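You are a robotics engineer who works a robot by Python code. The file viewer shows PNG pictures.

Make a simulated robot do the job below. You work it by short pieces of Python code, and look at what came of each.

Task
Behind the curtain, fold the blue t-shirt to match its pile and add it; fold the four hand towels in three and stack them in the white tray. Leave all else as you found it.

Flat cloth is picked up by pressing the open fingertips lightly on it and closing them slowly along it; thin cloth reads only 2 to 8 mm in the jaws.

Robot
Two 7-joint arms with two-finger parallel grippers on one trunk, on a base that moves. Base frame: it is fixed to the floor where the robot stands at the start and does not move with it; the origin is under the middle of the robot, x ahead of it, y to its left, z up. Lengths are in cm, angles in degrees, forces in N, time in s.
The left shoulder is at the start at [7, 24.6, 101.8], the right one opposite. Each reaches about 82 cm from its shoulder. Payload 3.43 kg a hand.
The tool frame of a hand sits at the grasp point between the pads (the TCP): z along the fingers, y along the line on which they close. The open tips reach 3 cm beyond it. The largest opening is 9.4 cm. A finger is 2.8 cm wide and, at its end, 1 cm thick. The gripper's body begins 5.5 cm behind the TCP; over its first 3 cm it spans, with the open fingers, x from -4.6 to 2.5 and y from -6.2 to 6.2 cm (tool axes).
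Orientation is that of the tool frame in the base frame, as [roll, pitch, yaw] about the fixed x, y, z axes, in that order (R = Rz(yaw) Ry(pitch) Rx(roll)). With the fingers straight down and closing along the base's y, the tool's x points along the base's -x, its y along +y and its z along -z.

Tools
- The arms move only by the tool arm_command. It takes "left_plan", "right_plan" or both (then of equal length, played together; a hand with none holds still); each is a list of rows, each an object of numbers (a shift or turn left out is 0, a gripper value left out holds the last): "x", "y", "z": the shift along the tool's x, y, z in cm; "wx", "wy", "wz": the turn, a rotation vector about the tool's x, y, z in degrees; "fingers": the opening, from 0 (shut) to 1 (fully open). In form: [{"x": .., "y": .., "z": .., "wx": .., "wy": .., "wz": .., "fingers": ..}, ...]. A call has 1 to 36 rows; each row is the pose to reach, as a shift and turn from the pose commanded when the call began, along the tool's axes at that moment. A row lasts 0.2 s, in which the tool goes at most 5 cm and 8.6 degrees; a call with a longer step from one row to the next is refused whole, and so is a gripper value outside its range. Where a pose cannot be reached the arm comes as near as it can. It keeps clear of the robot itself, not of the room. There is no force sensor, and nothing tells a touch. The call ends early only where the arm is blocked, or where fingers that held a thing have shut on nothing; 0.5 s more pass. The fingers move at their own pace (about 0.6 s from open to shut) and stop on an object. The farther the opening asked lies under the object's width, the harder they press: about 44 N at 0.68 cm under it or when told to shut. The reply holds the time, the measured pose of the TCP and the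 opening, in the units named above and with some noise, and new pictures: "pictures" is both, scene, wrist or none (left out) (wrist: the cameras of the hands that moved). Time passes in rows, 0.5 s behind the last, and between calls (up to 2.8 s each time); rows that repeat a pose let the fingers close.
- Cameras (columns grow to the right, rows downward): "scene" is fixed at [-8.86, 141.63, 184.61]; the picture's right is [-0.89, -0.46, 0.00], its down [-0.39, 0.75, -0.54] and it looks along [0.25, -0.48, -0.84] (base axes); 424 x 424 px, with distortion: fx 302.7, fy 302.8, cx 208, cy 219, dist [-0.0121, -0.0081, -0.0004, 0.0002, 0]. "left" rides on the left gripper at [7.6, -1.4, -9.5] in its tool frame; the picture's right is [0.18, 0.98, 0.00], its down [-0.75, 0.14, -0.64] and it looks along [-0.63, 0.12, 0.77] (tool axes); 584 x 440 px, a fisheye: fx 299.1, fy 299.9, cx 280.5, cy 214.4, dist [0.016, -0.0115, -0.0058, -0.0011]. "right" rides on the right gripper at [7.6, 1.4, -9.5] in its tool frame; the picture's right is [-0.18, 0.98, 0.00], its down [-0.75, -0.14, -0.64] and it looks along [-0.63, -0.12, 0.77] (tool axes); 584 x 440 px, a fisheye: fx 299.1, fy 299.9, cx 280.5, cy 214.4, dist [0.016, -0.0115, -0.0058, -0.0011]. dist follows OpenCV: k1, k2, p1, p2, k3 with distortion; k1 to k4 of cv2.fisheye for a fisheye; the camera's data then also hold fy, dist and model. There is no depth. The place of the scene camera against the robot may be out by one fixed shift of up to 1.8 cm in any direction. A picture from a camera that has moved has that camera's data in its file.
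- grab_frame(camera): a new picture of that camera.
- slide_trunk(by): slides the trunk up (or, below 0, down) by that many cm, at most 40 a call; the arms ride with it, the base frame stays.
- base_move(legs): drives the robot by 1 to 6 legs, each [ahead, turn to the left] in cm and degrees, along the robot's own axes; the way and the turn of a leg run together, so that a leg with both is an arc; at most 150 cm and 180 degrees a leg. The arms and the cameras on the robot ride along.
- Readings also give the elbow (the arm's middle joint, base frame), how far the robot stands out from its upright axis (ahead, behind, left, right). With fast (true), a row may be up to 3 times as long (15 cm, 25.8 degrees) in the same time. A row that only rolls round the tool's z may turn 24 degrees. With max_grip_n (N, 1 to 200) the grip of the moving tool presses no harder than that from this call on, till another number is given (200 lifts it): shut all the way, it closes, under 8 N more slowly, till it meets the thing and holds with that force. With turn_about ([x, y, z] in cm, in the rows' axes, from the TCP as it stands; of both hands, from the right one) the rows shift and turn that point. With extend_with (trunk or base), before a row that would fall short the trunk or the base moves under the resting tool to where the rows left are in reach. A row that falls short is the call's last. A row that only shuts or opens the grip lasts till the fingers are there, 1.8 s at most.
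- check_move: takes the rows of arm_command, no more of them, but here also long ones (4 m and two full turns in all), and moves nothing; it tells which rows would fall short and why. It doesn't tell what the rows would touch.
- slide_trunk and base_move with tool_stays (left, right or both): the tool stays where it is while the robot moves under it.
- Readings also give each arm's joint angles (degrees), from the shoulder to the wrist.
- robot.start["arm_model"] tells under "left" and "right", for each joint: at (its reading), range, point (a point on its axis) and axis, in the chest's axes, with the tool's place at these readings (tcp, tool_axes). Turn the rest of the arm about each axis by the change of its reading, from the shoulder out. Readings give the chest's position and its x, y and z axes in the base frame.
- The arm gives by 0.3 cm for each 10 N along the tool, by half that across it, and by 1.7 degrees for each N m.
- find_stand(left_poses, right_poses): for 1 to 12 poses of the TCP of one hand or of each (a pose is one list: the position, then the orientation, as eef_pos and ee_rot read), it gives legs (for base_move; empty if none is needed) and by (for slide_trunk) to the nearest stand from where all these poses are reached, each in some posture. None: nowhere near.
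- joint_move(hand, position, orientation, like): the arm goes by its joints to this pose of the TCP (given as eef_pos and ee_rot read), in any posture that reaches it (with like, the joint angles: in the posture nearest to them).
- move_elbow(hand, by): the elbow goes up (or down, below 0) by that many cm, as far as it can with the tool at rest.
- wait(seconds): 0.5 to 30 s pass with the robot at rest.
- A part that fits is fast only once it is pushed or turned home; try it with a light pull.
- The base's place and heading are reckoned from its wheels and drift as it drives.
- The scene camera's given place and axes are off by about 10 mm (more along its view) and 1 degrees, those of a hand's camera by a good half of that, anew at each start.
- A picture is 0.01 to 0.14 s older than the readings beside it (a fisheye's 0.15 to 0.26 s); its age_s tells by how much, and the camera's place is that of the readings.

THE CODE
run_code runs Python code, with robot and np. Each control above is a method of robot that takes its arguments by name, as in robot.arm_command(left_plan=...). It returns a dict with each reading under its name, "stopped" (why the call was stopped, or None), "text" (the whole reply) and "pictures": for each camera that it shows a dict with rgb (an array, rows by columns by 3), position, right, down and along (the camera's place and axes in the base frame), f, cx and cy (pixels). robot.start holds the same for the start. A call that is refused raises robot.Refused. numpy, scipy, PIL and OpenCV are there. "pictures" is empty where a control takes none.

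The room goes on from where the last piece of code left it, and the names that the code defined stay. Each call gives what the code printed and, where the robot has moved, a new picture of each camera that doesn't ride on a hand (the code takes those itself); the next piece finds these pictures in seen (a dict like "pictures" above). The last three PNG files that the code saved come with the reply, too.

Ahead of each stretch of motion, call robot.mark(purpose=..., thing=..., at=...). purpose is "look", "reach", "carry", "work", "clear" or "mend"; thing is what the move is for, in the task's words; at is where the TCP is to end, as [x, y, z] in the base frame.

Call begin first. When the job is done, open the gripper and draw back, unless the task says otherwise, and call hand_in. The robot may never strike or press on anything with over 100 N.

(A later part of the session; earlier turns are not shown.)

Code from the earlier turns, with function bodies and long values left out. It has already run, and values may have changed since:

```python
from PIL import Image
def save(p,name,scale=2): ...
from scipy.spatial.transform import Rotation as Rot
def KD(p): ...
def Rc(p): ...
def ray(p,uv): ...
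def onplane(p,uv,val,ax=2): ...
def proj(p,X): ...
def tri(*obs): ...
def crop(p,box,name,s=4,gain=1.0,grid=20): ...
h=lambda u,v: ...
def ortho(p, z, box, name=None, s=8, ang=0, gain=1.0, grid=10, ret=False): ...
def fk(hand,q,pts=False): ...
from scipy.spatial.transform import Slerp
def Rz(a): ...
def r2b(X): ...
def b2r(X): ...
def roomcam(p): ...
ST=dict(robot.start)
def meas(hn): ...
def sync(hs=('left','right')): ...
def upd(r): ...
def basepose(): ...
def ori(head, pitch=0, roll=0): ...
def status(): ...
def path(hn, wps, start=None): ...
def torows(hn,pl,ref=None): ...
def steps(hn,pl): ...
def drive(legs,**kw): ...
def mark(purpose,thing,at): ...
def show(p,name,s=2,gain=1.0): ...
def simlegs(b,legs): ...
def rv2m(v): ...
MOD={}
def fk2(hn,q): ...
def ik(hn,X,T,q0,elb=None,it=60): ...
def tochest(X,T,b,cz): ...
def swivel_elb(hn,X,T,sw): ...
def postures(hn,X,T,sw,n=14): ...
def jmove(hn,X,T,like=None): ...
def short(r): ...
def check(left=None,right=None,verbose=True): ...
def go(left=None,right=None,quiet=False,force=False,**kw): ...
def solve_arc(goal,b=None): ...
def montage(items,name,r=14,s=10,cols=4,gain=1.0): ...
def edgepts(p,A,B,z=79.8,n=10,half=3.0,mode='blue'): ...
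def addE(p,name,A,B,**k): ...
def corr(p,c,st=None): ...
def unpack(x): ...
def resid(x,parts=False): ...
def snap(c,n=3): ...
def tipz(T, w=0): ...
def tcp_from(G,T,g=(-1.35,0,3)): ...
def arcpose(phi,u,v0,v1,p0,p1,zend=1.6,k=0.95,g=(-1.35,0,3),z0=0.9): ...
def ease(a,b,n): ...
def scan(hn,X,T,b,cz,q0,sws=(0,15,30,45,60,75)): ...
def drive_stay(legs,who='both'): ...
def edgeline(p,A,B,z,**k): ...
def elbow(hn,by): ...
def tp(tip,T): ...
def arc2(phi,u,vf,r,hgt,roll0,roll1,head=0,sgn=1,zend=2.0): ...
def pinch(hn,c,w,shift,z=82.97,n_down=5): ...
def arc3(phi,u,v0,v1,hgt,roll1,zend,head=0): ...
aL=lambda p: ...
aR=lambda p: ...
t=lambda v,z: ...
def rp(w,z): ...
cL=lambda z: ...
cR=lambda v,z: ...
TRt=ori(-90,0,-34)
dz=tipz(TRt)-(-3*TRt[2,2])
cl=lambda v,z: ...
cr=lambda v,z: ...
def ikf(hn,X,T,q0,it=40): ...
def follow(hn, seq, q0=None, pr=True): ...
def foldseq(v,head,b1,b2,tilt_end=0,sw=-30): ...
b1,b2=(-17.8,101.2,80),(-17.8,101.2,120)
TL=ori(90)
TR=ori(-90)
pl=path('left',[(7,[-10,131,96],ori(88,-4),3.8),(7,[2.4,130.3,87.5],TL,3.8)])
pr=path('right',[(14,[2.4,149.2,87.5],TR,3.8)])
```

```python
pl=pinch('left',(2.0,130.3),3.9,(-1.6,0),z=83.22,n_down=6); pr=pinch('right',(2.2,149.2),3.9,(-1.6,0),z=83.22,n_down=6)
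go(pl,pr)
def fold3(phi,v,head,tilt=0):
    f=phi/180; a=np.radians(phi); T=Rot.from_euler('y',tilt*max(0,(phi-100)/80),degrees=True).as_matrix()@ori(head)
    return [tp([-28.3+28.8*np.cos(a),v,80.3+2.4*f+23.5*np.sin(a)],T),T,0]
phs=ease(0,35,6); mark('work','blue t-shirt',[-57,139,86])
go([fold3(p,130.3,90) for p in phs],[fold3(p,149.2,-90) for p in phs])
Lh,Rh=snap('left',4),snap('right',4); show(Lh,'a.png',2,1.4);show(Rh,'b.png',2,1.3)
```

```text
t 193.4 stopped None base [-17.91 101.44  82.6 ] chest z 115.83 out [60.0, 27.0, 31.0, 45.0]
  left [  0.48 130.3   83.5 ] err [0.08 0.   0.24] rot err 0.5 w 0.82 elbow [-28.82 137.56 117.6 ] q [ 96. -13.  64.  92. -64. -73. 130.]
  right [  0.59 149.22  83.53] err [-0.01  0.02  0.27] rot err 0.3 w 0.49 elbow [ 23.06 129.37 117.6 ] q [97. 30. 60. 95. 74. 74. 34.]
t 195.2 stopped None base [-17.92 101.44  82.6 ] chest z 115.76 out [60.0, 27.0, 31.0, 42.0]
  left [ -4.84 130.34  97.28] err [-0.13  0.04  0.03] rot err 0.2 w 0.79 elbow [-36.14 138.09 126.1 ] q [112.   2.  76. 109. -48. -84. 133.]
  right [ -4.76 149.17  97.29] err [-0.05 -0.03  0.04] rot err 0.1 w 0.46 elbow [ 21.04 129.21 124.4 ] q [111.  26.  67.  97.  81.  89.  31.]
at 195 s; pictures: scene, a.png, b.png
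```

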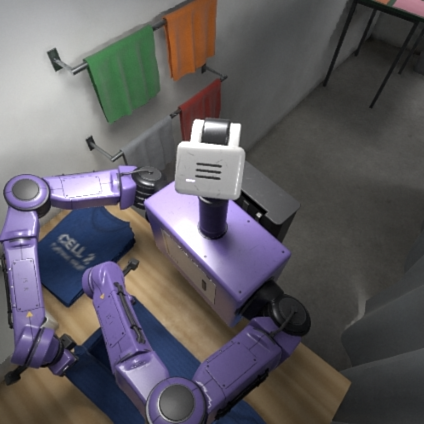

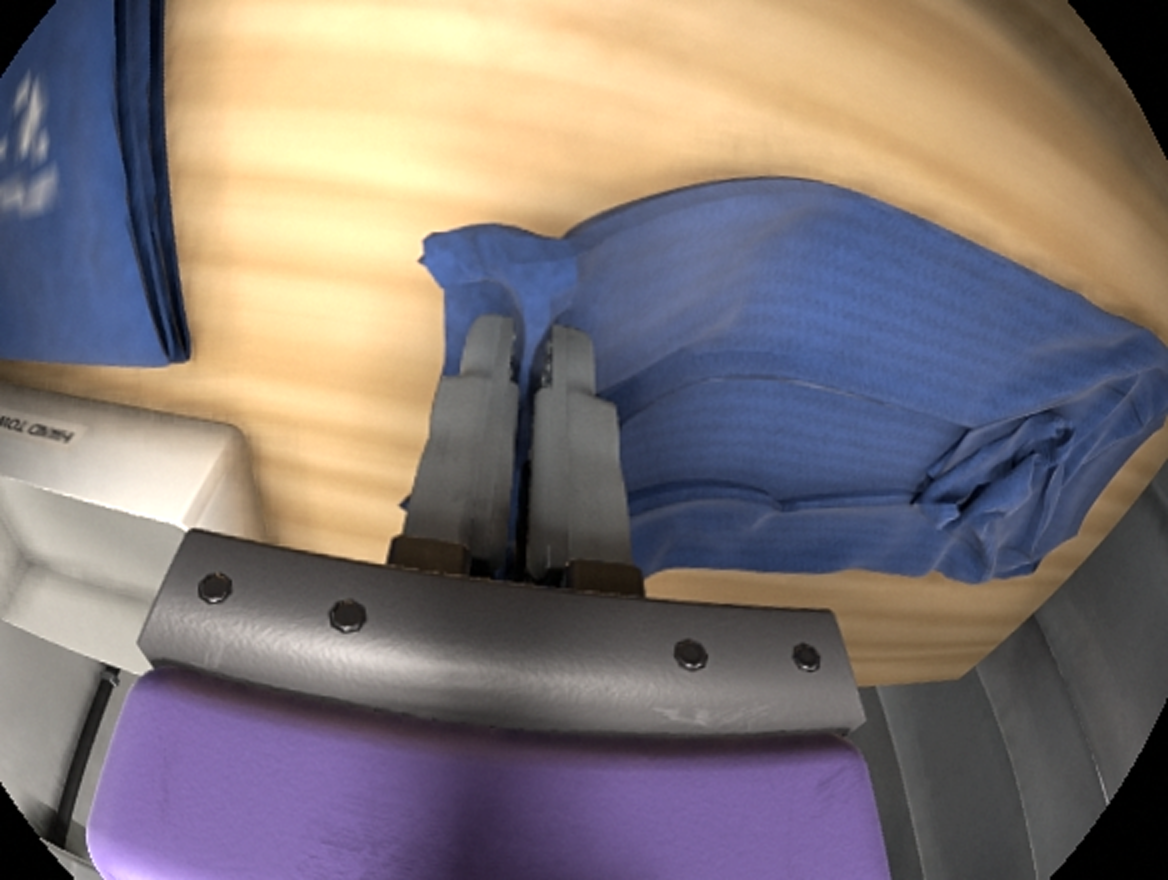

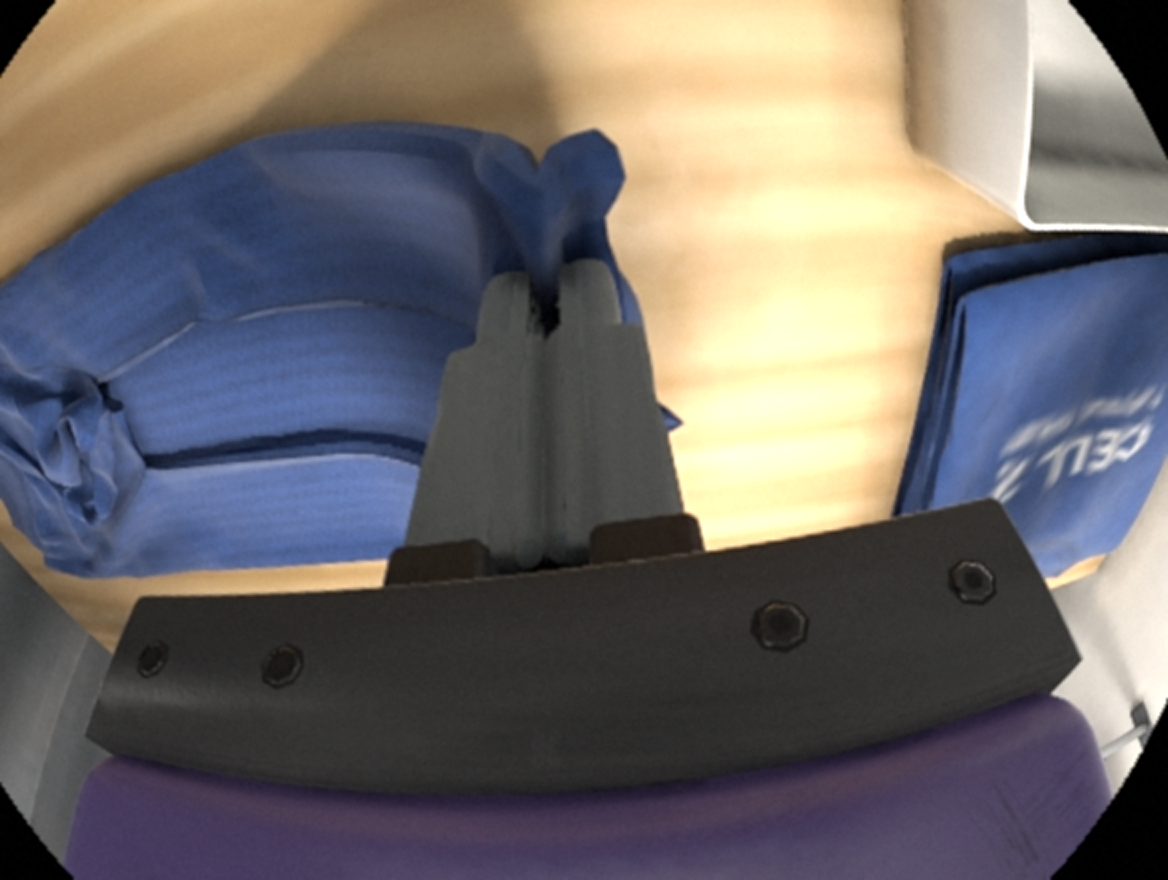

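```python
import inspect
status()
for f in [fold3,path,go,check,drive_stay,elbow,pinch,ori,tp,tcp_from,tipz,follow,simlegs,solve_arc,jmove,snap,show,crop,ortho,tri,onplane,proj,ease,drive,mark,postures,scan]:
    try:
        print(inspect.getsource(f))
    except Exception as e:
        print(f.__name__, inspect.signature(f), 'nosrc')
```

```text
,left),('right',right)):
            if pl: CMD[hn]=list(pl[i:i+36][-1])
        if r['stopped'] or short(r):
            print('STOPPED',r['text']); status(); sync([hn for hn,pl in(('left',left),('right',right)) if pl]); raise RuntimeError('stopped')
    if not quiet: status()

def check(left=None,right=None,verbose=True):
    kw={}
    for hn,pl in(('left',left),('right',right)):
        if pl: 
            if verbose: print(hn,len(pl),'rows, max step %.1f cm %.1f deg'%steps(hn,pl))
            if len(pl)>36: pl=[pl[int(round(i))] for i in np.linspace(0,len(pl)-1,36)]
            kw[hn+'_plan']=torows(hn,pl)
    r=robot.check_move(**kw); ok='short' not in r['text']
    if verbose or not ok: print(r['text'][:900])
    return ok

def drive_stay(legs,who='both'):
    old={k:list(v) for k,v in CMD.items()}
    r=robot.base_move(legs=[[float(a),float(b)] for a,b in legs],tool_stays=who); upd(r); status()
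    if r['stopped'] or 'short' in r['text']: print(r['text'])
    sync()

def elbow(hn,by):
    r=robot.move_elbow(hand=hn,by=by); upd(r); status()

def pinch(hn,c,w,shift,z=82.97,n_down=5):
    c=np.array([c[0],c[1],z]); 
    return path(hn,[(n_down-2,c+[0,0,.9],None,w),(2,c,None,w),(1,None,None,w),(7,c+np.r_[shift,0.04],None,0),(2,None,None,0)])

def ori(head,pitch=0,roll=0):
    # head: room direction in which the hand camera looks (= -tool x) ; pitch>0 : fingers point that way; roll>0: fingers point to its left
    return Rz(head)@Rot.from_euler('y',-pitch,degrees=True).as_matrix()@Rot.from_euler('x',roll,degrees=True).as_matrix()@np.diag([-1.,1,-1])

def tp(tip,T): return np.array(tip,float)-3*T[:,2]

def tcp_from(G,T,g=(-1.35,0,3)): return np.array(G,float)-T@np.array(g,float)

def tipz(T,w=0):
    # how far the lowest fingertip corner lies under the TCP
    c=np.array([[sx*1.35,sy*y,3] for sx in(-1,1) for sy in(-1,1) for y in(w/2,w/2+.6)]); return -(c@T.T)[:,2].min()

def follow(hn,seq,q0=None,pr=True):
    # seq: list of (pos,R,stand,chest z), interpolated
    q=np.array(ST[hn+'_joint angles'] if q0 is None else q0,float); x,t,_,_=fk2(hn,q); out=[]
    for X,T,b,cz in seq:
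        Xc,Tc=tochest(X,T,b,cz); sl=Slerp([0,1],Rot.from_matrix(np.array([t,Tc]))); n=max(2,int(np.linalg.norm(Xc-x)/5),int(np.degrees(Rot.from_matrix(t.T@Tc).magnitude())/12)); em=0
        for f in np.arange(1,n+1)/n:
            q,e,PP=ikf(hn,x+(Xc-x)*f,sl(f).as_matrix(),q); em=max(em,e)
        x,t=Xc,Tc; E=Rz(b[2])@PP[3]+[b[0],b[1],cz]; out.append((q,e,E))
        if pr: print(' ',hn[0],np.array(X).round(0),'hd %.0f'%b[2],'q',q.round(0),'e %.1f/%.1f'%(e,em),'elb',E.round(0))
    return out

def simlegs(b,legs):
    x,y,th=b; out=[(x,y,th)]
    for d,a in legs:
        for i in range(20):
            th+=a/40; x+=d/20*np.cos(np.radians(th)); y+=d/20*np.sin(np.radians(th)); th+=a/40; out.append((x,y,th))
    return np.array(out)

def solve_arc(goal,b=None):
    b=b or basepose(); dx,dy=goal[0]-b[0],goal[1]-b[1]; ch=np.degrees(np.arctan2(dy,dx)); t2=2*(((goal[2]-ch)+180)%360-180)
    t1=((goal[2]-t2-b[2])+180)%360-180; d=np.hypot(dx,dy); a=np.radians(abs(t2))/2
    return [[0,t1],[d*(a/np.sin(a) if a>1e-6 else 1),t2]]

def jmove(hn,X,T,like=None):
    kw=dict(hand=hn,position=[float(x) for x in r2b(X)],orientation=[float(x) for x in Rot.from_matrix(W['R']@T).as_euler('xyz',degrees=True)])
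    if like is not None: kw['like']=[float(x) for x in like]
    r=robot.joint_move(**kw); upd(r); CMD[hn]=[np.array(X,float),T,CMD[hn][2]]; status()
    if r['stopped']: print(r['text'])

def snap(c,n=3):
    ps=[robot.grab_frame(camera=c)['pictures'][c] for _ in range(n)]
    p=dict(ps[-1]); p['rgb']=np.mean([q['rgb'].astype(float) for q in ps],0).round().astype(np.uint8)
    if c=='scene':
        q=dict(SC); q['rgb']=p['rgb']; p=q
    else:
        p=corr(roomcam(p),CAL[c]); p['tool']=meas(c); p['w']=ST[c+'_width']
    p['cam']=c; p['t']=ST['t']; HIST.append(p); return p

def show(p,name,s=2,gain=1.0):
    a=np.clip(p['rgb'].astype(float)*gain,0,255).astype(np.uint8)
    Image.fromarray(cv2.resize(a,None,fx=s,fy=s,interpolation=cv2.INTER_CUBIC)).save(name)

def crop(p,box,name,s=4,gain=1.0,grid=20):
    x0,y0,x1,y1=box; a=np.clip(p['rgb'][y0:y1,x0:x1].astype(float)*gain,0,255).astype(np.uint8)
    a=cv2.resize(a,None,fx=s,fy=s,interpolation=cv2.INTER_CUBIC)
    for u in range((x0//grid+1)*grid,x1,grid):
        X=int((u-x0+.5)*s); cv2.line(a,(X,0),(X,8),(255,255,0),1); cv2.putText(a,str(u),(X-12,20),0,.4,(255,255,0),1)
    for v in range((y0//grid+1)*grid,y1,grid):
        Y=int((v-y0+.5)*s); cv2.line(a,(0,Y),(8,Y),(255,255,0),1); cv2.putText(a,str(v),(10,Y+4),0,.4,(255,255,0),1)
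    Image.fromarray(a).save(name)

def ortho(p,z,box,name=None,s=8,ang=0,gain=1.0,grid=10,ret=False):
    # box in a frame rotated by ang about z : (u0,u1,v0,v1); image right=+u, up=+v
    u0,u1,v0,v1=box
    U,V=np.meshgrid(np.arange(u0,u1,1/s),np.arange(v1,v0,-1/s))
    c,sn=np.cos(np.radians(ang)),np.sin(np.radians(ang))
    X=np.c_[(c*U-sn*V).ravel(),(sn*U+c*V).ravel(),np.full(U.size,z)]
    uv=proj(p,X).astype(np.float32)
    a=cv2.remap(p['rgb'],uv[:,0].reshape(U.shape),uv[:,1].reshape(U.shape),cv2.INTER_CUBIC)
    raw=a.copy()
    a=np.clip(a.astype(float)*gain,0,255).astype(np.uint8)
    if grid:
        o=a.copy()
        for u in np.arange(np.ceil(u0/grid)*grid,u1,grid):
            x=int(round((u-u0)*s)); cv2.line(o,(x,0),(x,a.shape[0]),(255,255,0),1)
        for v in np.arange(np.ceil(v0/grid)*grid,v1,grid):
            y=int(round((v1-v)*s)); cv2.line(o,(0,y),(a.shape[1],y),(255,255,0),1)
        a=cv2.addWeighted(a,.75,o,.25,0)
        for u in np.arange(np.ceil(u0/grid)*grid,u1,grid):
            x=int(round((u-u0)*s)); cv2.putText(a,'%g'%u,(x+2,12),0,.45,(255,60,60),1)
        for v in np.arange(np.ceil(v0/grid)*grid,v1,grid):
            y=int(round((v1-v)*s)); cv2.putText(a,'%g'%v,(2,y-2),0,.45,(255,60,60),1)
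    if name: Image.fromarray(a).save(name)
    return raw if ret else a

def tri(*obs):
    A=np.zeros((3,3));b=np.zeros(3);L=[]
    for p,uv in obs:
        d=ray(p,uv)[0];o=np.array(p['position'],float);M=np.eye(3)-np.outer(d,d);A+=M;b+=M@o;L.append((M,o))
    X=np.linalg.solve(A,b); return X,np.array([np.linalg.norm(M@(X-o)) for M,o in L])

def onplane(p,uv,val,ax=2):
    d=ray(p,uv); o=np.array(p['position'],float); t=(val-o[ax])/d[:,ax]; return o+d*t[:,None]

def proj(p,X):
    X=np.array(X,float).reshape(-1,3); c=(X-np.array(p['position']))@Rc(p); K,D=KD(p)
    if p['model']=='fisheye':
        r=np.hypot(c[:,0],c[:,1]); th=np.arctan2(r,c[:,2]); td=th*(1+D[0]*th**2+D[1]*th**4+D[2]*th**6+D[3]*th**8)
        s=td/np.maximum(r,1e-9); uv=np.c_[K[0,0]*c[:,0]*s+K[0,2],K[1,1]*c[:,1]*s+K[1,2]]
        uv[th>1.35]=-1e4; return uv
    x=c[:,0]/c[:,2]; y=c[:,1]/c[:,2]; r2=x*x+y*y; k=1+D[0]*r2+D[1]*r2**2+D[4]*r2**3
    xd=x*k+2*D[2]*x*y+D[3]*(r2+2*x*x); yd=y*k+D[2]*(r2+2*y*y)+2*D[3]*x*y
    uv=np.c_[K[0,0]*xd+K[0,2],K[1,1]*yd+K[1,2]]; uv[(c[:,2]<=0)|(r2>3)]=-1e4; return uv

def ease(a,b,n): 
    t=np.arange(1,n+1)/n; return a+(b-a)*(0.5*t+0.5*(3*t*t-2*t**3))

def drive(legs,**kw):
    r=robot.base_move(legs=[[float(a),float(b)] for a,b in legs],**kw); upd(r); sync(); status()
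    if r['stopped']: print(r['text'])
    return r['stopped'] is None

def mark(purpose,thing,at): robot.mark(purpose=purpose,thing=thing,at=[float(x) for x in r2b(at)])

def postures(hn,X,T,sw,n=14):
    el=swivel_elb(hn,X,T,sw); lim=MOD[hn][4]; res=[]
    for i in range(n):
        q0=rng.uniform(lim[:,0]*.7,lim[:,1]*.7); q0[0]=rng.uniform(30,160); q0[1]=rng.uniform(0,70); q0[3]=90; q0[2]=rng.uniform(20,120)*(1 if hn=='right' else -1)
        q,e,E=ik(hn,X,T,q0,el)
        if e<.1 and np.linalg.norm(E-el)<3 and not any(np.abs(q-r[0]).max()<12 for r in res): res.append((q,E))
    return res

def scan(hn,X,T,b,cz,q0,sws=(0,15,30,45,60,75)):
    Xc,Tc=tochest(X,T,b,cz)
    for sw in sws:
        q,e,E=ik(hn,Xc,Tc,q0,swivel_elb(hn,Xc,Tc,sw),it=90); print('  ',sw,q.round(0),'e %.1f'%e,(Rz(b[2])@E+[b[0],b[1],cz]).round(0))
at 195 s; pictures: none, as the robot has not moved
```

```python
status()
s=snap('scene'); l=snap('left'); r_=snap('right')
show(s,'s.png',2); show(l,'l.png',1.5); show(r_,'r.png',1.5)
```

```text
t 195.2 stopped None base [-17.92 101.44  82.6 ] chest z 115.76 out [60.0, 27.0, 31.0, 42.0]
  left [ -4.84 130.34  97.28] err [-0.13  0.04  0.03] rot err 0.2 w 0.79 elbow [-36.14 138.09 126.1 ] q [112.   2.  76. 109. -48. -84. 133.]
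  right [ -4.76 149.17  97.29] err [-0.05 -0.03  0.04] rot err 0.1 w 0.46 elbow [ 21.04 129.21 124.4 ] q [111.  26.  67.  97.  81.  89.  31.]
at 198 s; pictures: s.png, l.png, r.png
```

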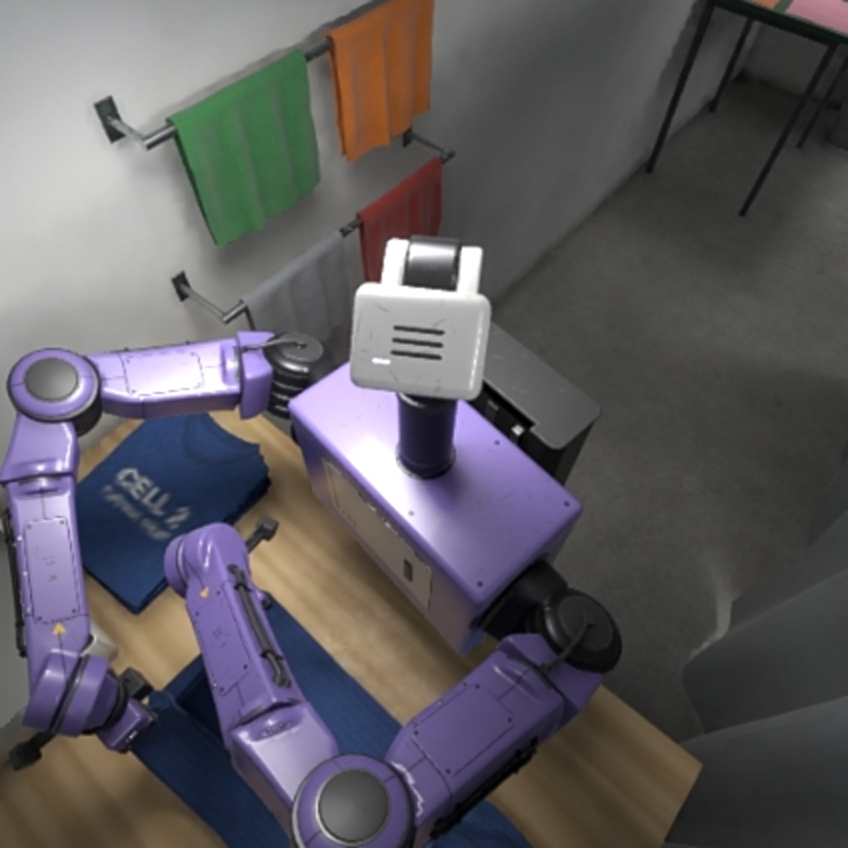

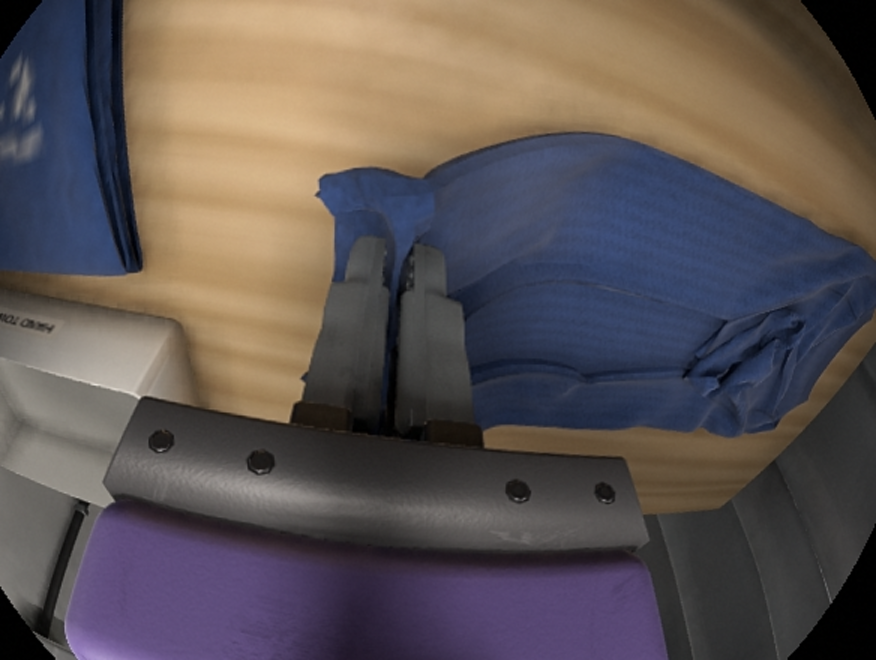

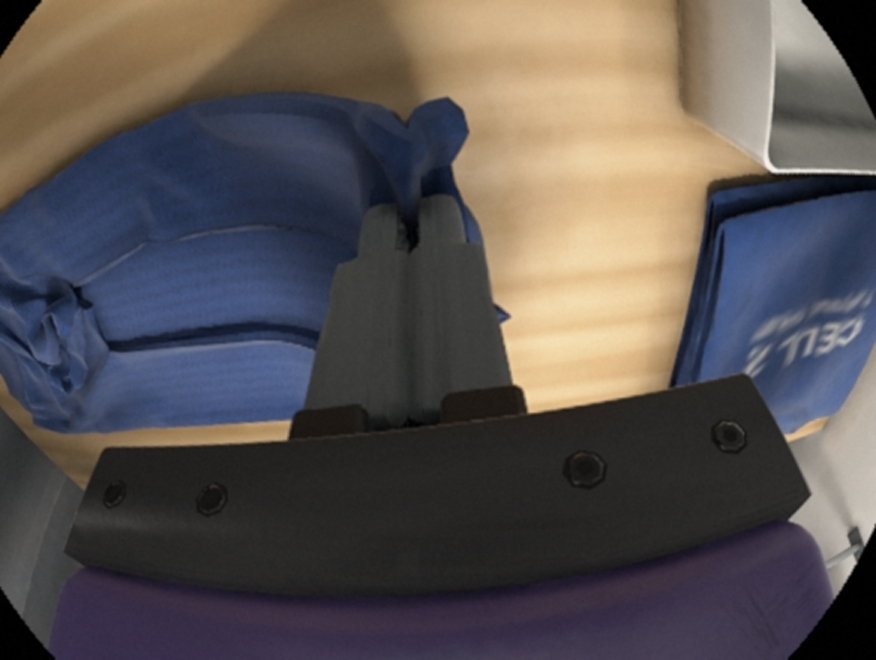

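```python
b0=basepose(); cz=ST['chest position'][2]
b1=tuple(simlegs(b0,[[-1,43]])[-1])
print(b1)
for hn,v,hd,tl in(('left',130.3,90,0),('right',149.2,-90,18)):
    seq=[(*fold3(p,v,hd,tl)[:2],b0,cz) for p in(50,65,80)]+[(*fold3(80,v,hd,tl)[:2],(b1[0],b1[1],h_),cz) for h_ in(100,115,b1[2])]+[(*fold3(p,v,hd,tl)[:2],b1,cz) for p in(100,120,140,160,180)]
    follow(hn,seq)
```

```text
(np.float64(-17.678607747567828), np.float64(100.49168260122528), np.float64(125.60000000000011))
  l [-10. 130. 102.] hd 83 q [118.  13.  80. 119. -41. -88. 133.] e 0.0/0.0 elb [-42. 137. 129.]
  l [-16. 130. 105.] hd 83 q [123.  27.  81. 129. -35. -93. 132.] e 0.0/0.0 elb [-49. 136. 130.]
  l [-23. 130. 108.] hd 83 q [127.  44.  81. 138. -28. -99. 128.] e 0.0/0.0 elb [-57. 132. 129.]
  l [-23. 130. 108.] hd 100 q [120.  24.  86. 123. -32. -99. 116.] e 0.0/0.0 elb [-56. 125. 130.]
  l [-23. 130. 108.] hd 115 q [ 117.    8.   89.  111.  -33. -101.  107.] e 0.0/0.0 elb [-55. 119. 129.]
  l [-23. 130. 108.] hd 126 q [ 115.   -3.   92.  102.  -33. -103.  101.] e 0.0/0.0 elb [-53. 116. 128.]
  l [-33. 130. 108.] hd 126 q [ 112.   14.   90.  110.  -34. -107.   94.] e 0.0/0.0 elb [-61. 111. 127.]
  l [-43. 130. 105.] hd 126 q [ 107.   29.   88.  113.  -39. -110.   84.] e 0.0/0.0 elb [-66. 106. 123.]
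  l [-50. 130. 100.] hd 126 q [  99.   39.   87.  113.  -48. -109.   73.] e 0.0/0.0 elb [-69. 102. 119.]
  l [-55. 130.  93.] hd 126 q [  89.   44.   86.  110.  -60. -104.   63.] e 0.0/0.0 elb [-70. 100. 115.]
  l [-57. 130.  86.] hd 126 q [ 79.  44.  84. 105. -72. -95.  56.] e 0.0/0.0 elb [-69. 100. 111.]
  r [-10. 149. 102.] hd 83 q [114.  19.  71.  93.  84.  94.  32.] e 0.0/0.0 elb [ 17. 130. 126.]
  r [-16. 149. 105.] hd 83 q [116.   8.  74.  83.  87.  99.  32.] e 0.0/0.0 elb [ 12. 131. 128.]
  r [-23. 149. 108.] hd 83 q [116.  -5.  76.  69.  88. 103.  31.] e 0.0/0.0 elb [  5. 132. 128.]
  r [-23. 149. 108.] hd 100 q [119.  20.  72.  90.  86. 101.  43.] e 0.0/0.0 elb [  8. 138. 129.]
  r [-23. 149. 108.] hd 115 q [125.  43.  67. 107.  83. 103.  51.] e 0.0/0.0 elb [ 10. 142. 128.]
  r [-23. 149. 108.] hd 126 q [133.  60.  61. 118.  77. 108.  53.] e 0.0/0.0 elb [ 10. 145. 126.]
  r [-33. 149. 108.] hd 126 q [125.  41.  66. 102.  83. 103.  58.] e 0.0/0.0 elb [  0. 147. 128.]
  r [-42. 149. 105.] hd 126 q [116.  27.  70.  87.  84.  95.  62.] e 0.0/0.0 elb [ -8. 147. 127.]
  r [-50. 149. 100.] hd 126 q [106.  16.  72.  73.  84.  86.  64.] e 0.0/0.0 elb [-14. 146. 123.]
  r [-55. 149.  93.] hd 126 q [96.  8. 72. 62. 83. 76. 66.] e 0.0/0.0 elb [-17. 145. 118.]
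  r [-56. 149.  86.] hd 126 q [86.  6. 73. 57. 81. 65. 68.] e 0.0/0.0 elb [-18. 144. 113.]
at 198 s; pictures: none, as the robot has not moved
```

```python
mark('work','blue t-shirt: fold hem up to the collar',[-57,139.7,85.7])
ph=ease(35,80,8)
L=[fold3(p,130.3,90) for p in ph]; R=[fold3(p,149.2,-90,18) for p in ph]
go(L,R)
drive_stay([[-1,43]])
s=snap('scene'); l=snap('left'); r_=snap('right')
show(s,'s.png',2); show(l,'l.png',1.5); show(r_,'r.png',1.5)
```

```text
t 200.7 stopped None base [-17.92 101.44  82.6 ] chest z 115.81 out [57.0, 27.0, 49.0, 31.0]
  left [-23.31 130.28 107.46] err [-0.01 -0.02 -0.05] rot err 0.3 w 0.79 elbow [-56.81 132.07 129.2 ] q [127.  44.  81. 138. -29. -99. 128.]
  right [-23.41 149.18 107.52] err [-0.11 -0.02  0.01] rot err 0.1 w 0.43 elbow [  5.03 131.28 127.8 ] q [116.  -6.  76.  68.  88. 103.  30.]
t 209.4 stopped stopped in leg 1: the robot was blocked (the scanner: something stands in the base's way); the commanded pose is now the measured one base [-17.47 100.45 118.7 ] chest z 115.76 out [54.0, 27.0, 31.0, 52.0]
  left [-23.34 130.37 107.44] err [-0.04  0.07 -0.07] rot err 0.2 w 0.79 elbow [-54.42 118.05 128.6 ] q [ 116.    4.   90.  107.  -33. -102.  105.]
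  right [-23.33 149.27 107.48] err [-0.04  0.07 -0.03] rot err 0.1 w 0.4 elbow [  9.7  143.27 127.7 ] q [128.  49.  65. 111.  81. 104.  52.]
t: 209.4
left_eef_pos: [7.28, 132.24, 107.44]
left_ee_rot: [179.8, 0.0, -103.2]
left_width: 0.79
left_joint angles: [116.3, 4.3, 89.8, 107.3, -32.9, -101.5, 104.7]
left_elbow: [-25.8, 127.4, 128.6]
right_eef_pos: [11.63, 150.63, 107.48]
right_ee_rot: [180.0, -0.1, 76.7]
right_width: 0.4
right_joint angles: [127.6, 48.6, 64.9, 110.8, 81.3, 103.9, 51.9]
right_elbow: [42.4, 137.2, 127.7]
trunk travel left (down, up): [-73.8, 10.2]
robot x, y, heading: [6.11, 101.77, 105.4]
stands out: [54.0, 27.0, 31.0, 52.0]
chest position: [5.86, 101.82, 115.76]
chest axes: [[-0.2634, 0.9647, -0.0002], [-0.9647, -0.2634, 0.0002], [0.0001, 0.0002, 1.0]]
stopped in leg 1: the robot was blocked (the scanner: something stands in the base's way); the commanded pose is now the measured one
at 209 s; pictures: scene, s.png, l.png, r.png
```

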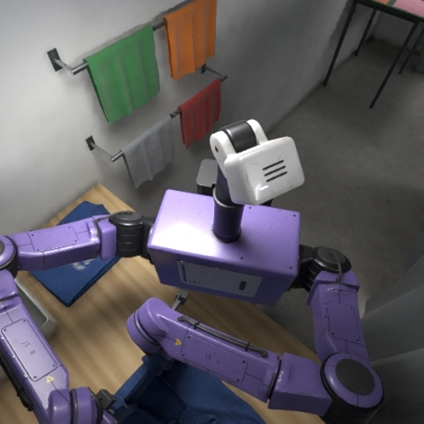

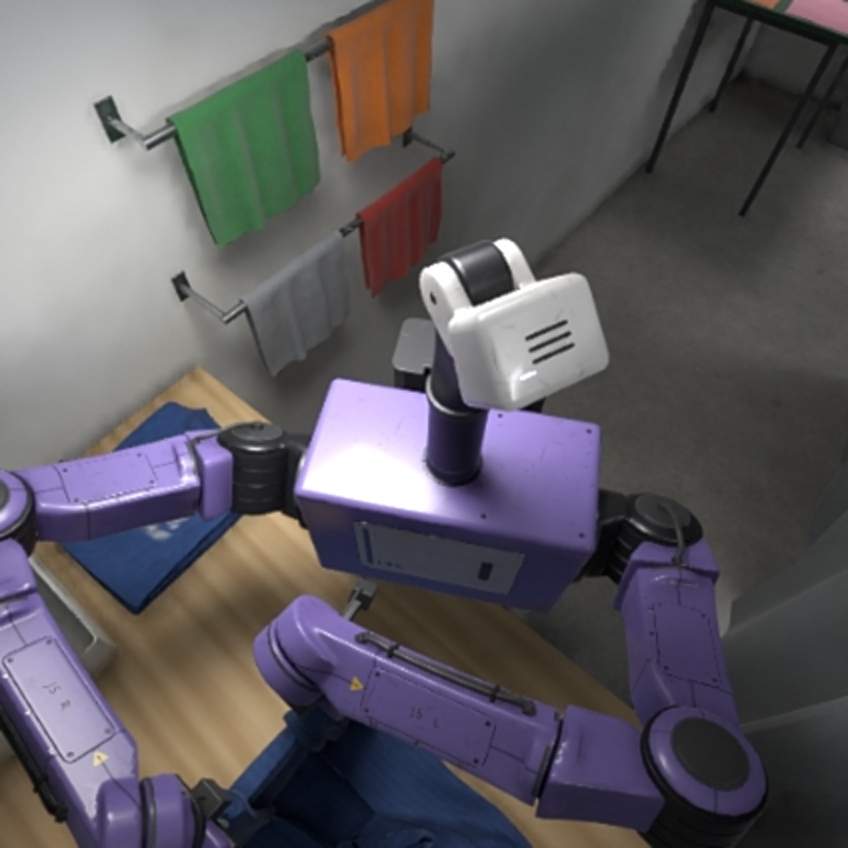

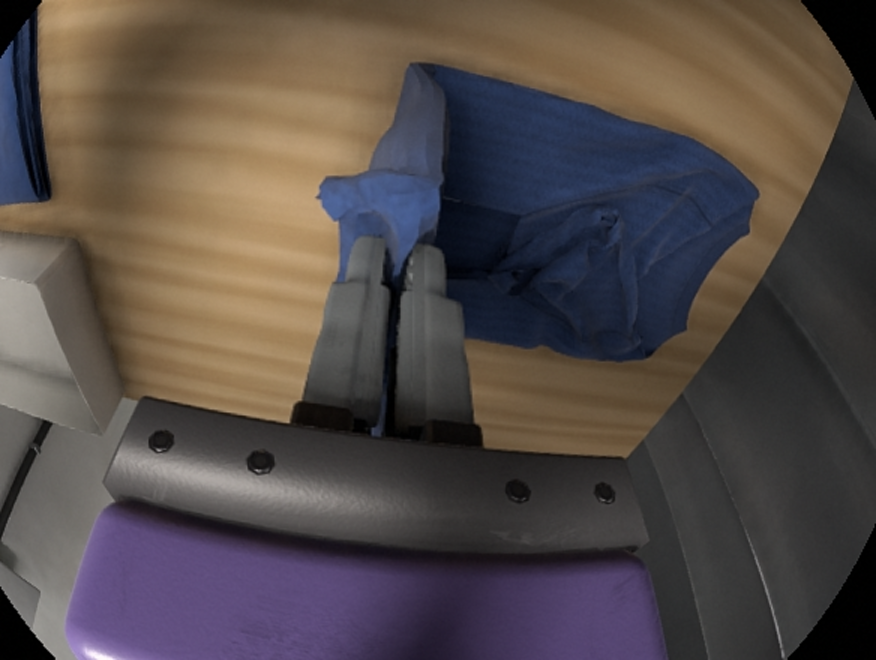

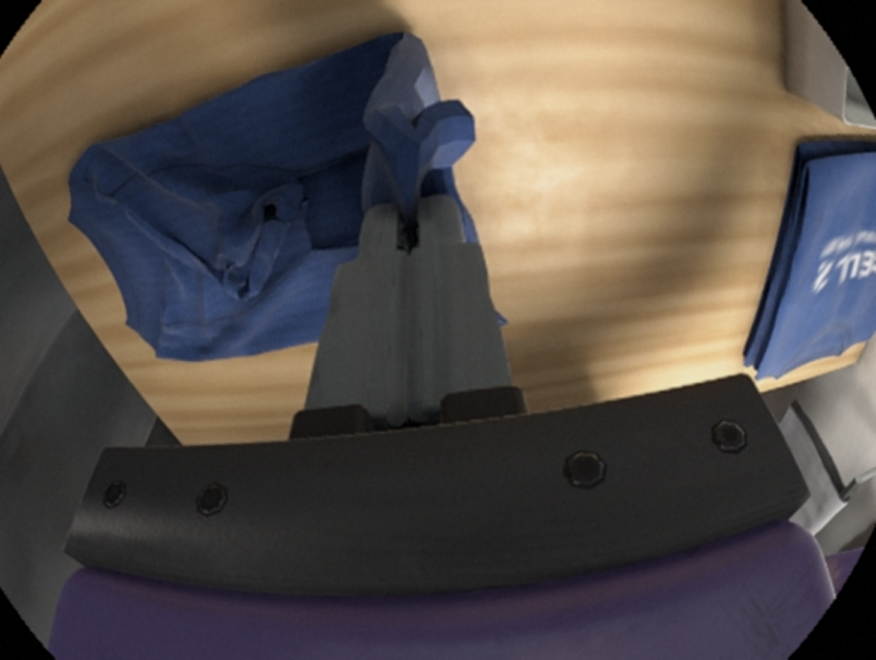

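```python
b0=basepose(); cz=ST['chest position'][2]
for hn,v,hd,tl in(('left',130.3,90,0),('right',149.2,-90,25)):
    seq=[(*fold3(p,v,hd,tl)[:2],b0,cz) for p in(100,120,140,160,170,180)]
    follow(hn,seq)
ph=ease(80,180,18)
for tl in (18,25,30):
    L=[fold3(p,130.3,90) for p in ph]; R=[fold3(p,149.2,-90,tl) for p in ph]
    print(tl,check(L,R))
ortho(l,80.3,(-75,-10,110,165),'ol.png',s=12,gain=1.5,grid=5)
ortho(r_,80.3,(-75,-10,110,165),'or.png',s=12,gain=1.5,grid=5)
```

```text
l [-33. 130. 108.] hd 119 q [ 114.   23.   89.  116.  -33. -106.   97.] e 0.0/0.0 elb [-62. 113. 127.]
  l [-43. 130. 105.] hd 119 q [ 109.   39.   86.  120.  -38. -109.   87.] e 0.0/0.0 elb [-67. 108. 124.]
  l [-50. 130. 100.] hd 119 q [ 101.   50.   85.  120.  -48. -108.   76.] e 0.0/0.0 elb [-70. 103. 119.]
  l [-55. 130.  93.] hd 119 q [  91.   55.   84.  117.  -60. -102.   65.] e 0.0/0.0 elb [-71. 101. 116.]
  l [-57. 130.  90.] hd 119 q [ 86.  56.  83. 114. -67. -98.  60.] e 0.0/0.0 elb [-71. 100. 114.]
  l [-57. 130.  86.] hd 119 q [ 81.  55.  82. 112. -73. -93.  57.] e 0.0/0.0 elb [-71. 101. 112.]
  r [-33. 149. 108.] hd 119 q [121.  29.  69.  93.  85. 102.  55.] e 0.0/0.0 elb [ -0. 145. 129.]
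  r [-42. 149. 105.] hd 119 q [113.  17.  73.  79.  85.  94.  58.] e 0.0/0.0 elb [ -7. 144. 126.]
  r [-50. 149. 100.] hd 119 q [103.   6.  75.  65.  85.  84.  61.] e 0.0/0.0 elb [-13. 144. 122.]
  r [-54. 149.  93.] hd 119 q [93. -1. 76. 55. 83. 72. 62.] e 0.0/0.0 elb [-16. 142. 117.]
  r [-56. 149.  89.] hd 119 q [88. -2. 76. 52. 82. 66. 63.] e 0.0/0.0 elb [-16. 142. 114.]
  r [-56. 149.  85.] hd 119 q [82. -2. 76. 50. 82. 59. 64.] e 0.0/0.0 elb [-16. 142. 111.]
left 18 rows, max step 3.2 cm 0.2 deg
right 18 rows, max step 3.2 cm 1.6 deg
every row is in reach
18 True
left 18 rows, max step 3.2 cm 0.2 deg
right 18 rows, max step 3.2 cm 2.2 deg
every row is in reach
25 True
left 18 rows, max step 3.2 cm 0.2 deg
right 18 rows, max step 3.1 cm 2.6 deg
every row is in reach
30 True
at 209 s; pictures: scene, ol.png, or.png
```

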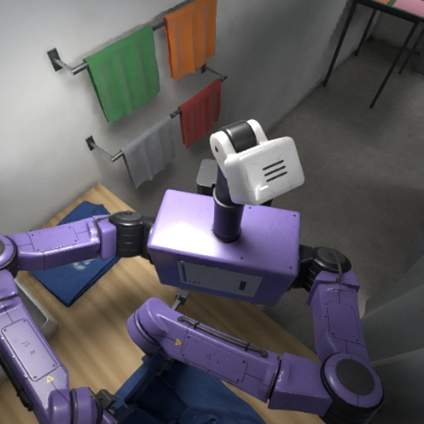

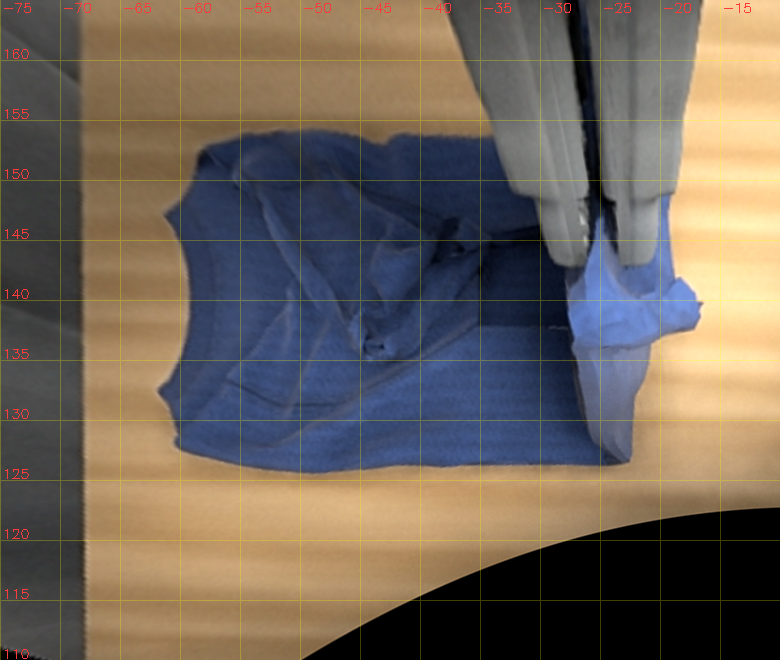

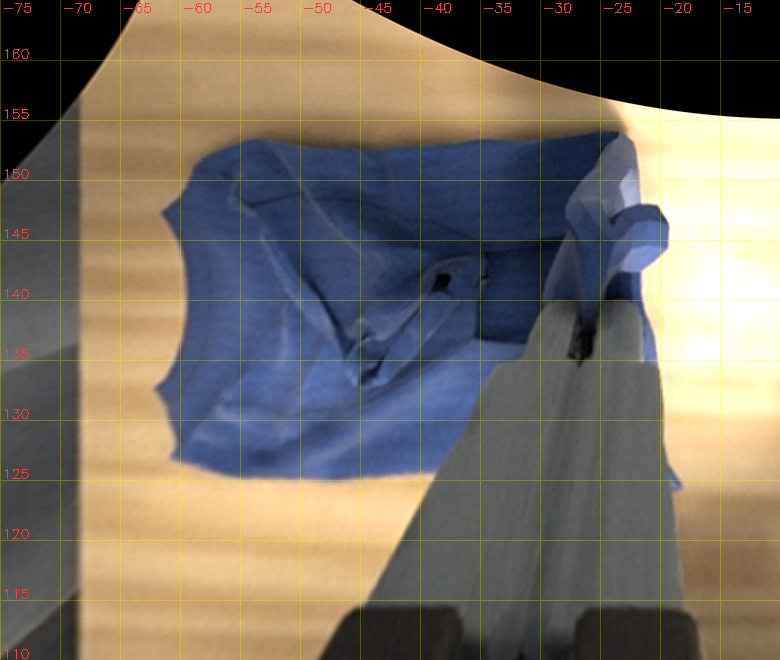

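```python
q0=ST['left_joint angles']
for p in (80,120,150,180):
    print(p); X,T,_=fold3(p,130.3,90); scan('left',X,T,b0,cz,q0,sws=(45,60,75,90,105,120,135))
print(MOD['left'][4])
```

```text
80
   45 [136.   2.  77. 108. -23. -83.  87.] e 0.0 [-51. 114. 136.]
   60 [123.   4.  85. 108. -30. -94.  98.] e 0.0 [-54. 117. 131.]
   75 [ 110.    5.   94.  108.  -34. -108.  110.] e 0.0 [-55. 119. 126.]
   90 [  98.    3.  102.  108.  -35. -124.  121.] e 0.0 [-55. 121. 120.]
   105 [  85.   -1.  110.  108.  -31. -144.  137.] e 0.0 [-53. 122. 114.]
   120 [  78.   -4.  115.  108.  -21. -163.  153.] e 0.0 [-52. 122. 111.]
   135 [  78.   -4.  115.  108.  -21. -163.  153.] e 0.0 [-52. 122. 111.]
120
   45 [144.  27.  52. 120. -28. -77.  60.] e 0.0 [-60. 105. 136.]
   60 [131.  34.  65. 120. -34. -90.  72.] e 0.0 [-64. 106. 131.]
   75 [ 114.   38.   81.  120.  -38. -104.   84.] e 0.0 [-67. 107. 125.]
   90 [  97.   38.   98.  120.  -38. -121.   96.] e 0.0 [-68. 109. 119.]
   105 [  80.   34.  114.  120.  -32. -142.  111.] e 0.0 [-67. 110. 113.]
   120 [  71.   30.  123.  120.  -20. -163.  129.] e 0.0 [-65. 111. 109.]
   135 [  71.   30.  123.  120.  -20. -163.  129.] e 0.0 [-65. 111. 109.]
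150
   45 [140.  33.  35. 119. -41. -65.  44.] e 0.0 [-64. 104. 134.]
   60 [129.  43.  48. 119. -48. -79.  55.] e 0.0 [-67. 103. 128.]
   75 [112.  51.  67. 119. -53. -94.  63.] e 0.0 [-70. 102. 122.]
   90 [  90.   54.   90.  119.  -54. -110.   72.] e 0.0 [-71. 102. 116.]
   105 [  69.   51.  114.  119.  -53. -128.   81.] e 0.0 [-70. 102. 109.]
   120 [  52.   43.  132.  119.  -46. -151.   95.] e 0.0 [-68. 103. 103.]
   135 [  47.   40.  137.  119.  -39. -163.  104.] e 0.0 [-66. 103. 101.]
180
   45 [124.  33.  30. 112. -58. -53.  42.] e 0.0 [-66. 107. 127.]
   60 [114.  44.  44. 112. -66. -67.  49.] e 0.0 [-69. 105. 123.]
   75 [ 98.  52.  62. 112. -70. -81.  54.] e 0.0 [-71. 102. 117.]
   90 [ 77.  55.  87. 112. -74. -96.  58.] e 0.0 [-71. 100. 111.]
   105 [  54.   53.  112.  112.  -76. -111.   62.] e 0.0 [-69.  99. 105.]
   120 [  37.   46.  133.  112.  -77. -127.   65.] e 0.0 [-66.  98. 100.]
   135 [  27.   37.  146.  112.  -77. -142.   69.] e 0.0 [-63.  99.  95.]
[[ -66.  170.]
 [ -23.  147.]
 [-147.  147.]
 [   2.  144.]
 [-164.  164.]
 [-164.  164.]
 [-172.  172.]]
at 209 s; pictures: none, as the robot has not moved
```

```python
X,T,_=fold3(80,130.3,90); Xc,Tc=tochest(X,T,b0,cz)
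for sw in (68,45,35):
    q1,e,E=ik('left',Xc,Tc,q0,swivel_elb('left',Xc,Tc,sw),it=90)
    for tl in (0,25):
        print(sw,tl,(Rz(b0[2])@E+[b0[0],b0[1],cz]).round(0)); follow('left',[(*fold3(p,130.3,90,tl)[:2],b0,cz) for p in(110,140,160,180)],q1)
```

```text
68 0 [-54. 118. 129.]
  l [-38. 130. 107.] hd 119 q [ 112.   31.   87.  119.  -35. -108.   92.] e 0.0/0.0 elb [-65. 110. 126.]
  l [-50. 130. 100.] hd 119 q [ 101.   50.   85.  120.  -48. -108.   76.] e 0.0/0.0 elb [-70. 103. 119.]
  l [-55. 130.  93.] hd 119 q [  91.   55.   83.  117.  -60. -102.   64.] e 0.0/0.0 elb [-71. 101. 116.]
  l [-57. 130.  86.] hd 119 q [ 82.  55.  81. 112. -73. -92.  57.] e 0.0/0.0 elb [-71. 101. 113.]
68 25 [-54. 118. 129.]
  l [-38. 130. 107.] hd 119 q [ 114.   29.   86.  118.  -34. -109.   94.] e 0.0/0.0 elb [-64. 111. 126.]
  l [-50. 130. 100.] hd 119 q [ 107.   43.   78.  122.  -50. -113.   86.] e 0.0/0.0 elb [-69. 106. 122.]
  l [-54. 130.  93.] hd 119 q [  99.   46.   73.  121.  -67. -111.   83.] e 0.0/0.0 elb [-69. 105. 118.]
  l [-56. 130.  85.] hd 119 q [  90.   42.   68.  116.  -82. -108.   85.] e 0.0/0.0 elb [-69. 107. 115.]
45 0 [-51. 114. 136.]
  l [-38. 130. 107.] hd 119 q [134.  27.  68. 119. -29. -87.  75.] e 0.0/0.0 elb [-61. 107. 134.]
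  l [-50. 130. 100.] hd 119 q [126.  44.  57. 120. -44. -87.  62.] e 0.0/0.0 elb [-68. 103. 128.]
  l [-55. 130.  93.] hd 119 q [118.  49.  53. 117. -56. -82.  55.] e 0.0/0.0 elb [-69. 102. 124.]
  l [-57. 130.  86.] hd 119 q [108.  47.  51. 112. -68. -73.  51.] e 0.0/0.0 elb [-70. 104. 121.]
45 25 [-51. 114. 136.]
  l [-38. 130. 107.] hd 119 q [135.  24.  67. 118. -29. -89.  77.] e 0.0/0.0 elb [-60. 108. 134.]
  l [-50. 130. 100.] hd 119 q [131.  34.  54. 122. -48. -89.  72.] e 0.0/0.0 elb [-65. 106. 131.]
  l [-54. 130.  93.] hd 119 q [124.  34.  47. 121. -64. -85.  73.] e 0.0/0.0 elb [-66. 107. 128.]
  l [-56. 130.  85.] hd 119 q [114.  27.  41. 116. -78. -81.  81.] e 0.0/0.0 elb [-65. 111. 125.]
35 0 [-48. 112. 139.]
  l [-38. 130. 107.] hd 119 q [143.  23.  60. 119. -25. -80.  67.] e 0.0/0.0 elb [-59. 106. 137.]
  l [-50. 130. 100.] hd 119 q [136.  38.  47. 120. -41. -77.  55.] e 0.0/0.0 elb [-65. 103. 132.]
  l [-55. 130.  93.] hd 119 q [128.  42.  41. 117. -52. -71.  49.] e 0.0/0.0 elb [-67. 103. 128.]
  l [-57. 130.  86.] hd 119 q [117.  41.  39. 112. -64. -62.  47.] e 0.0/0.0 elb [-68. 105. 124.]
35 25 [-48. 112. 139.]
  l [-38. 130. 107.] hd 119 q [144.  20.  59. 118. -25. -81.  69.] e 0.0/0.0 elb [-58. 107. 138.]
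  l [-50. 130. 100.] hd 119 q [141.  27.  45. 122. -44. -78.  64.] e 0.0/0.0 elb [-61. 106. 135.]
  l [-54. 130.  93.] hd 119 q [133.  25.  37. 121. -61. -72.  67.] e 0.0/0.0 elb [-62. 108. 133.]
  l [-56. 130.  85.] hd 119 q [123.  17.  31. 116. -75. -67.  78.] e 0.0/0.0 elb [-60. 114. 129.]
at 209 s; pictures: none, as the robot has not moved
```

```python
elbow('left',10)
ph=ease(80,162,14)
L=[fold3(p,130.3,90,25) for p in ph]; R=[fold3(p,149.2,-90,25) for p in ph]
go(L,R)
s=snap('scene'); l=snap('left'); r_=snap('right')
show(s,'s.png',2); show(l,'l.png',1.5,1.4); show(r_,'r.png',1.5,1.4)
```

```text
t 210.7 stopped None base [-17.47 100.45 118.7 ] chest z 115.76 out [54.0, 27.0, 31.0, 52.0]
  left [-23.28 130.32 107.46] err [ 0.05 -0.05  0.02] rot err 0.0 w 0.79 elbow [-48.77 111.98 138.4 ] q [143.  -0.  72. 107. -17. -77.  80.]
  right [-23.28 149.23 107.51] err [ 0.05 -0.04  0.03] rot err 0.0 w 0.4 elbow [  9.7  143.27 127.7 ] q [128.  49.  65. 111.  81. 104.  52.]
t 214.1 stopped None base [-17.47 100.45 118.7 ] chest z 115.71 out [68.0, 27.0, 43.0, 31.0]
  left [-54.73 130.29  92.53] err [-0.04 -0.01 -0.02] rot err 0.1 w 0.73 elbow [-62.66 108.6  131.8 ] q [132.  26.  38. 120. -63. -73.  70.]
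  right [-54.71 149.14  92.57] err [-0.01 -0.06  0.02] rot err 0.3 w 0.4 elbow [-16.05 142.22 116.  ] q [92. -1. 76. 55. 83. 71. 62.]
at 214 s; pictures: scene, s.png, l.png, r.png
```

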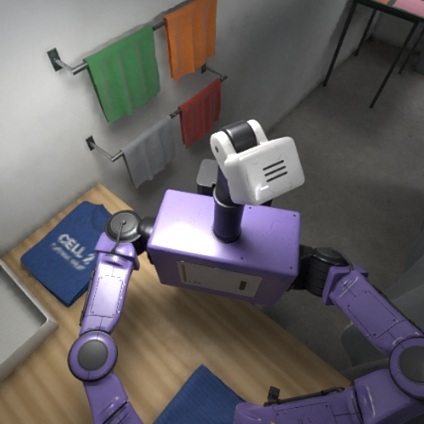

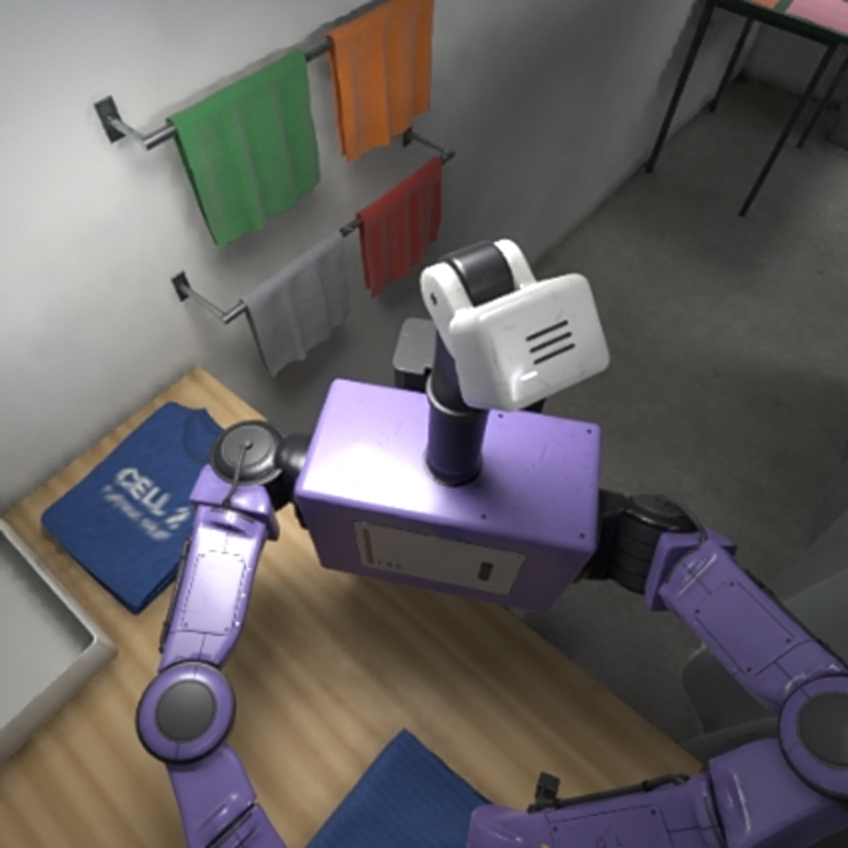

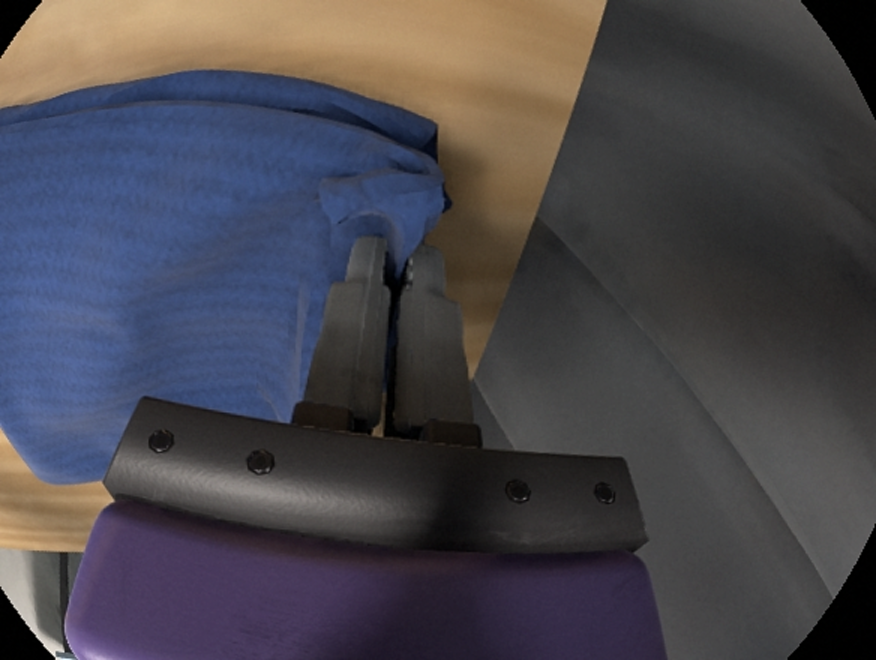

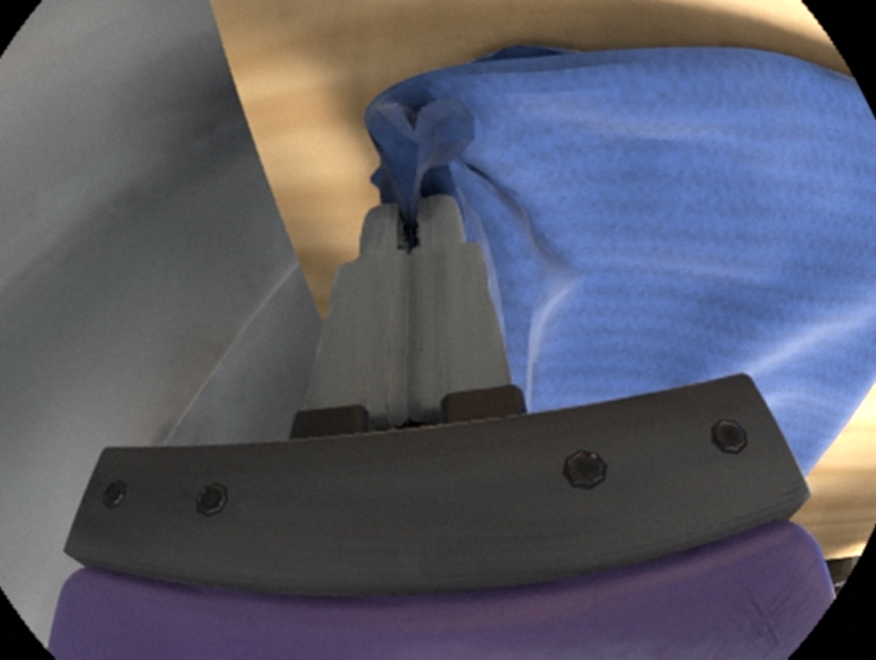

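```python
ortho(l,80.6,(-75,-10,110,165),'ol.png',s=12,gain=1.5,grid=5)
ortho(r_,80.6,(-75,-10,110,165),'or.png',s=12,gain=1.2,grid=5)
ortho(s,80.6,(-60,55,95,165),'os.png',s=8,gain=1.3,grid=5)
```

```text
at 214 s; pictures: ol.png, or.png, os.png
```

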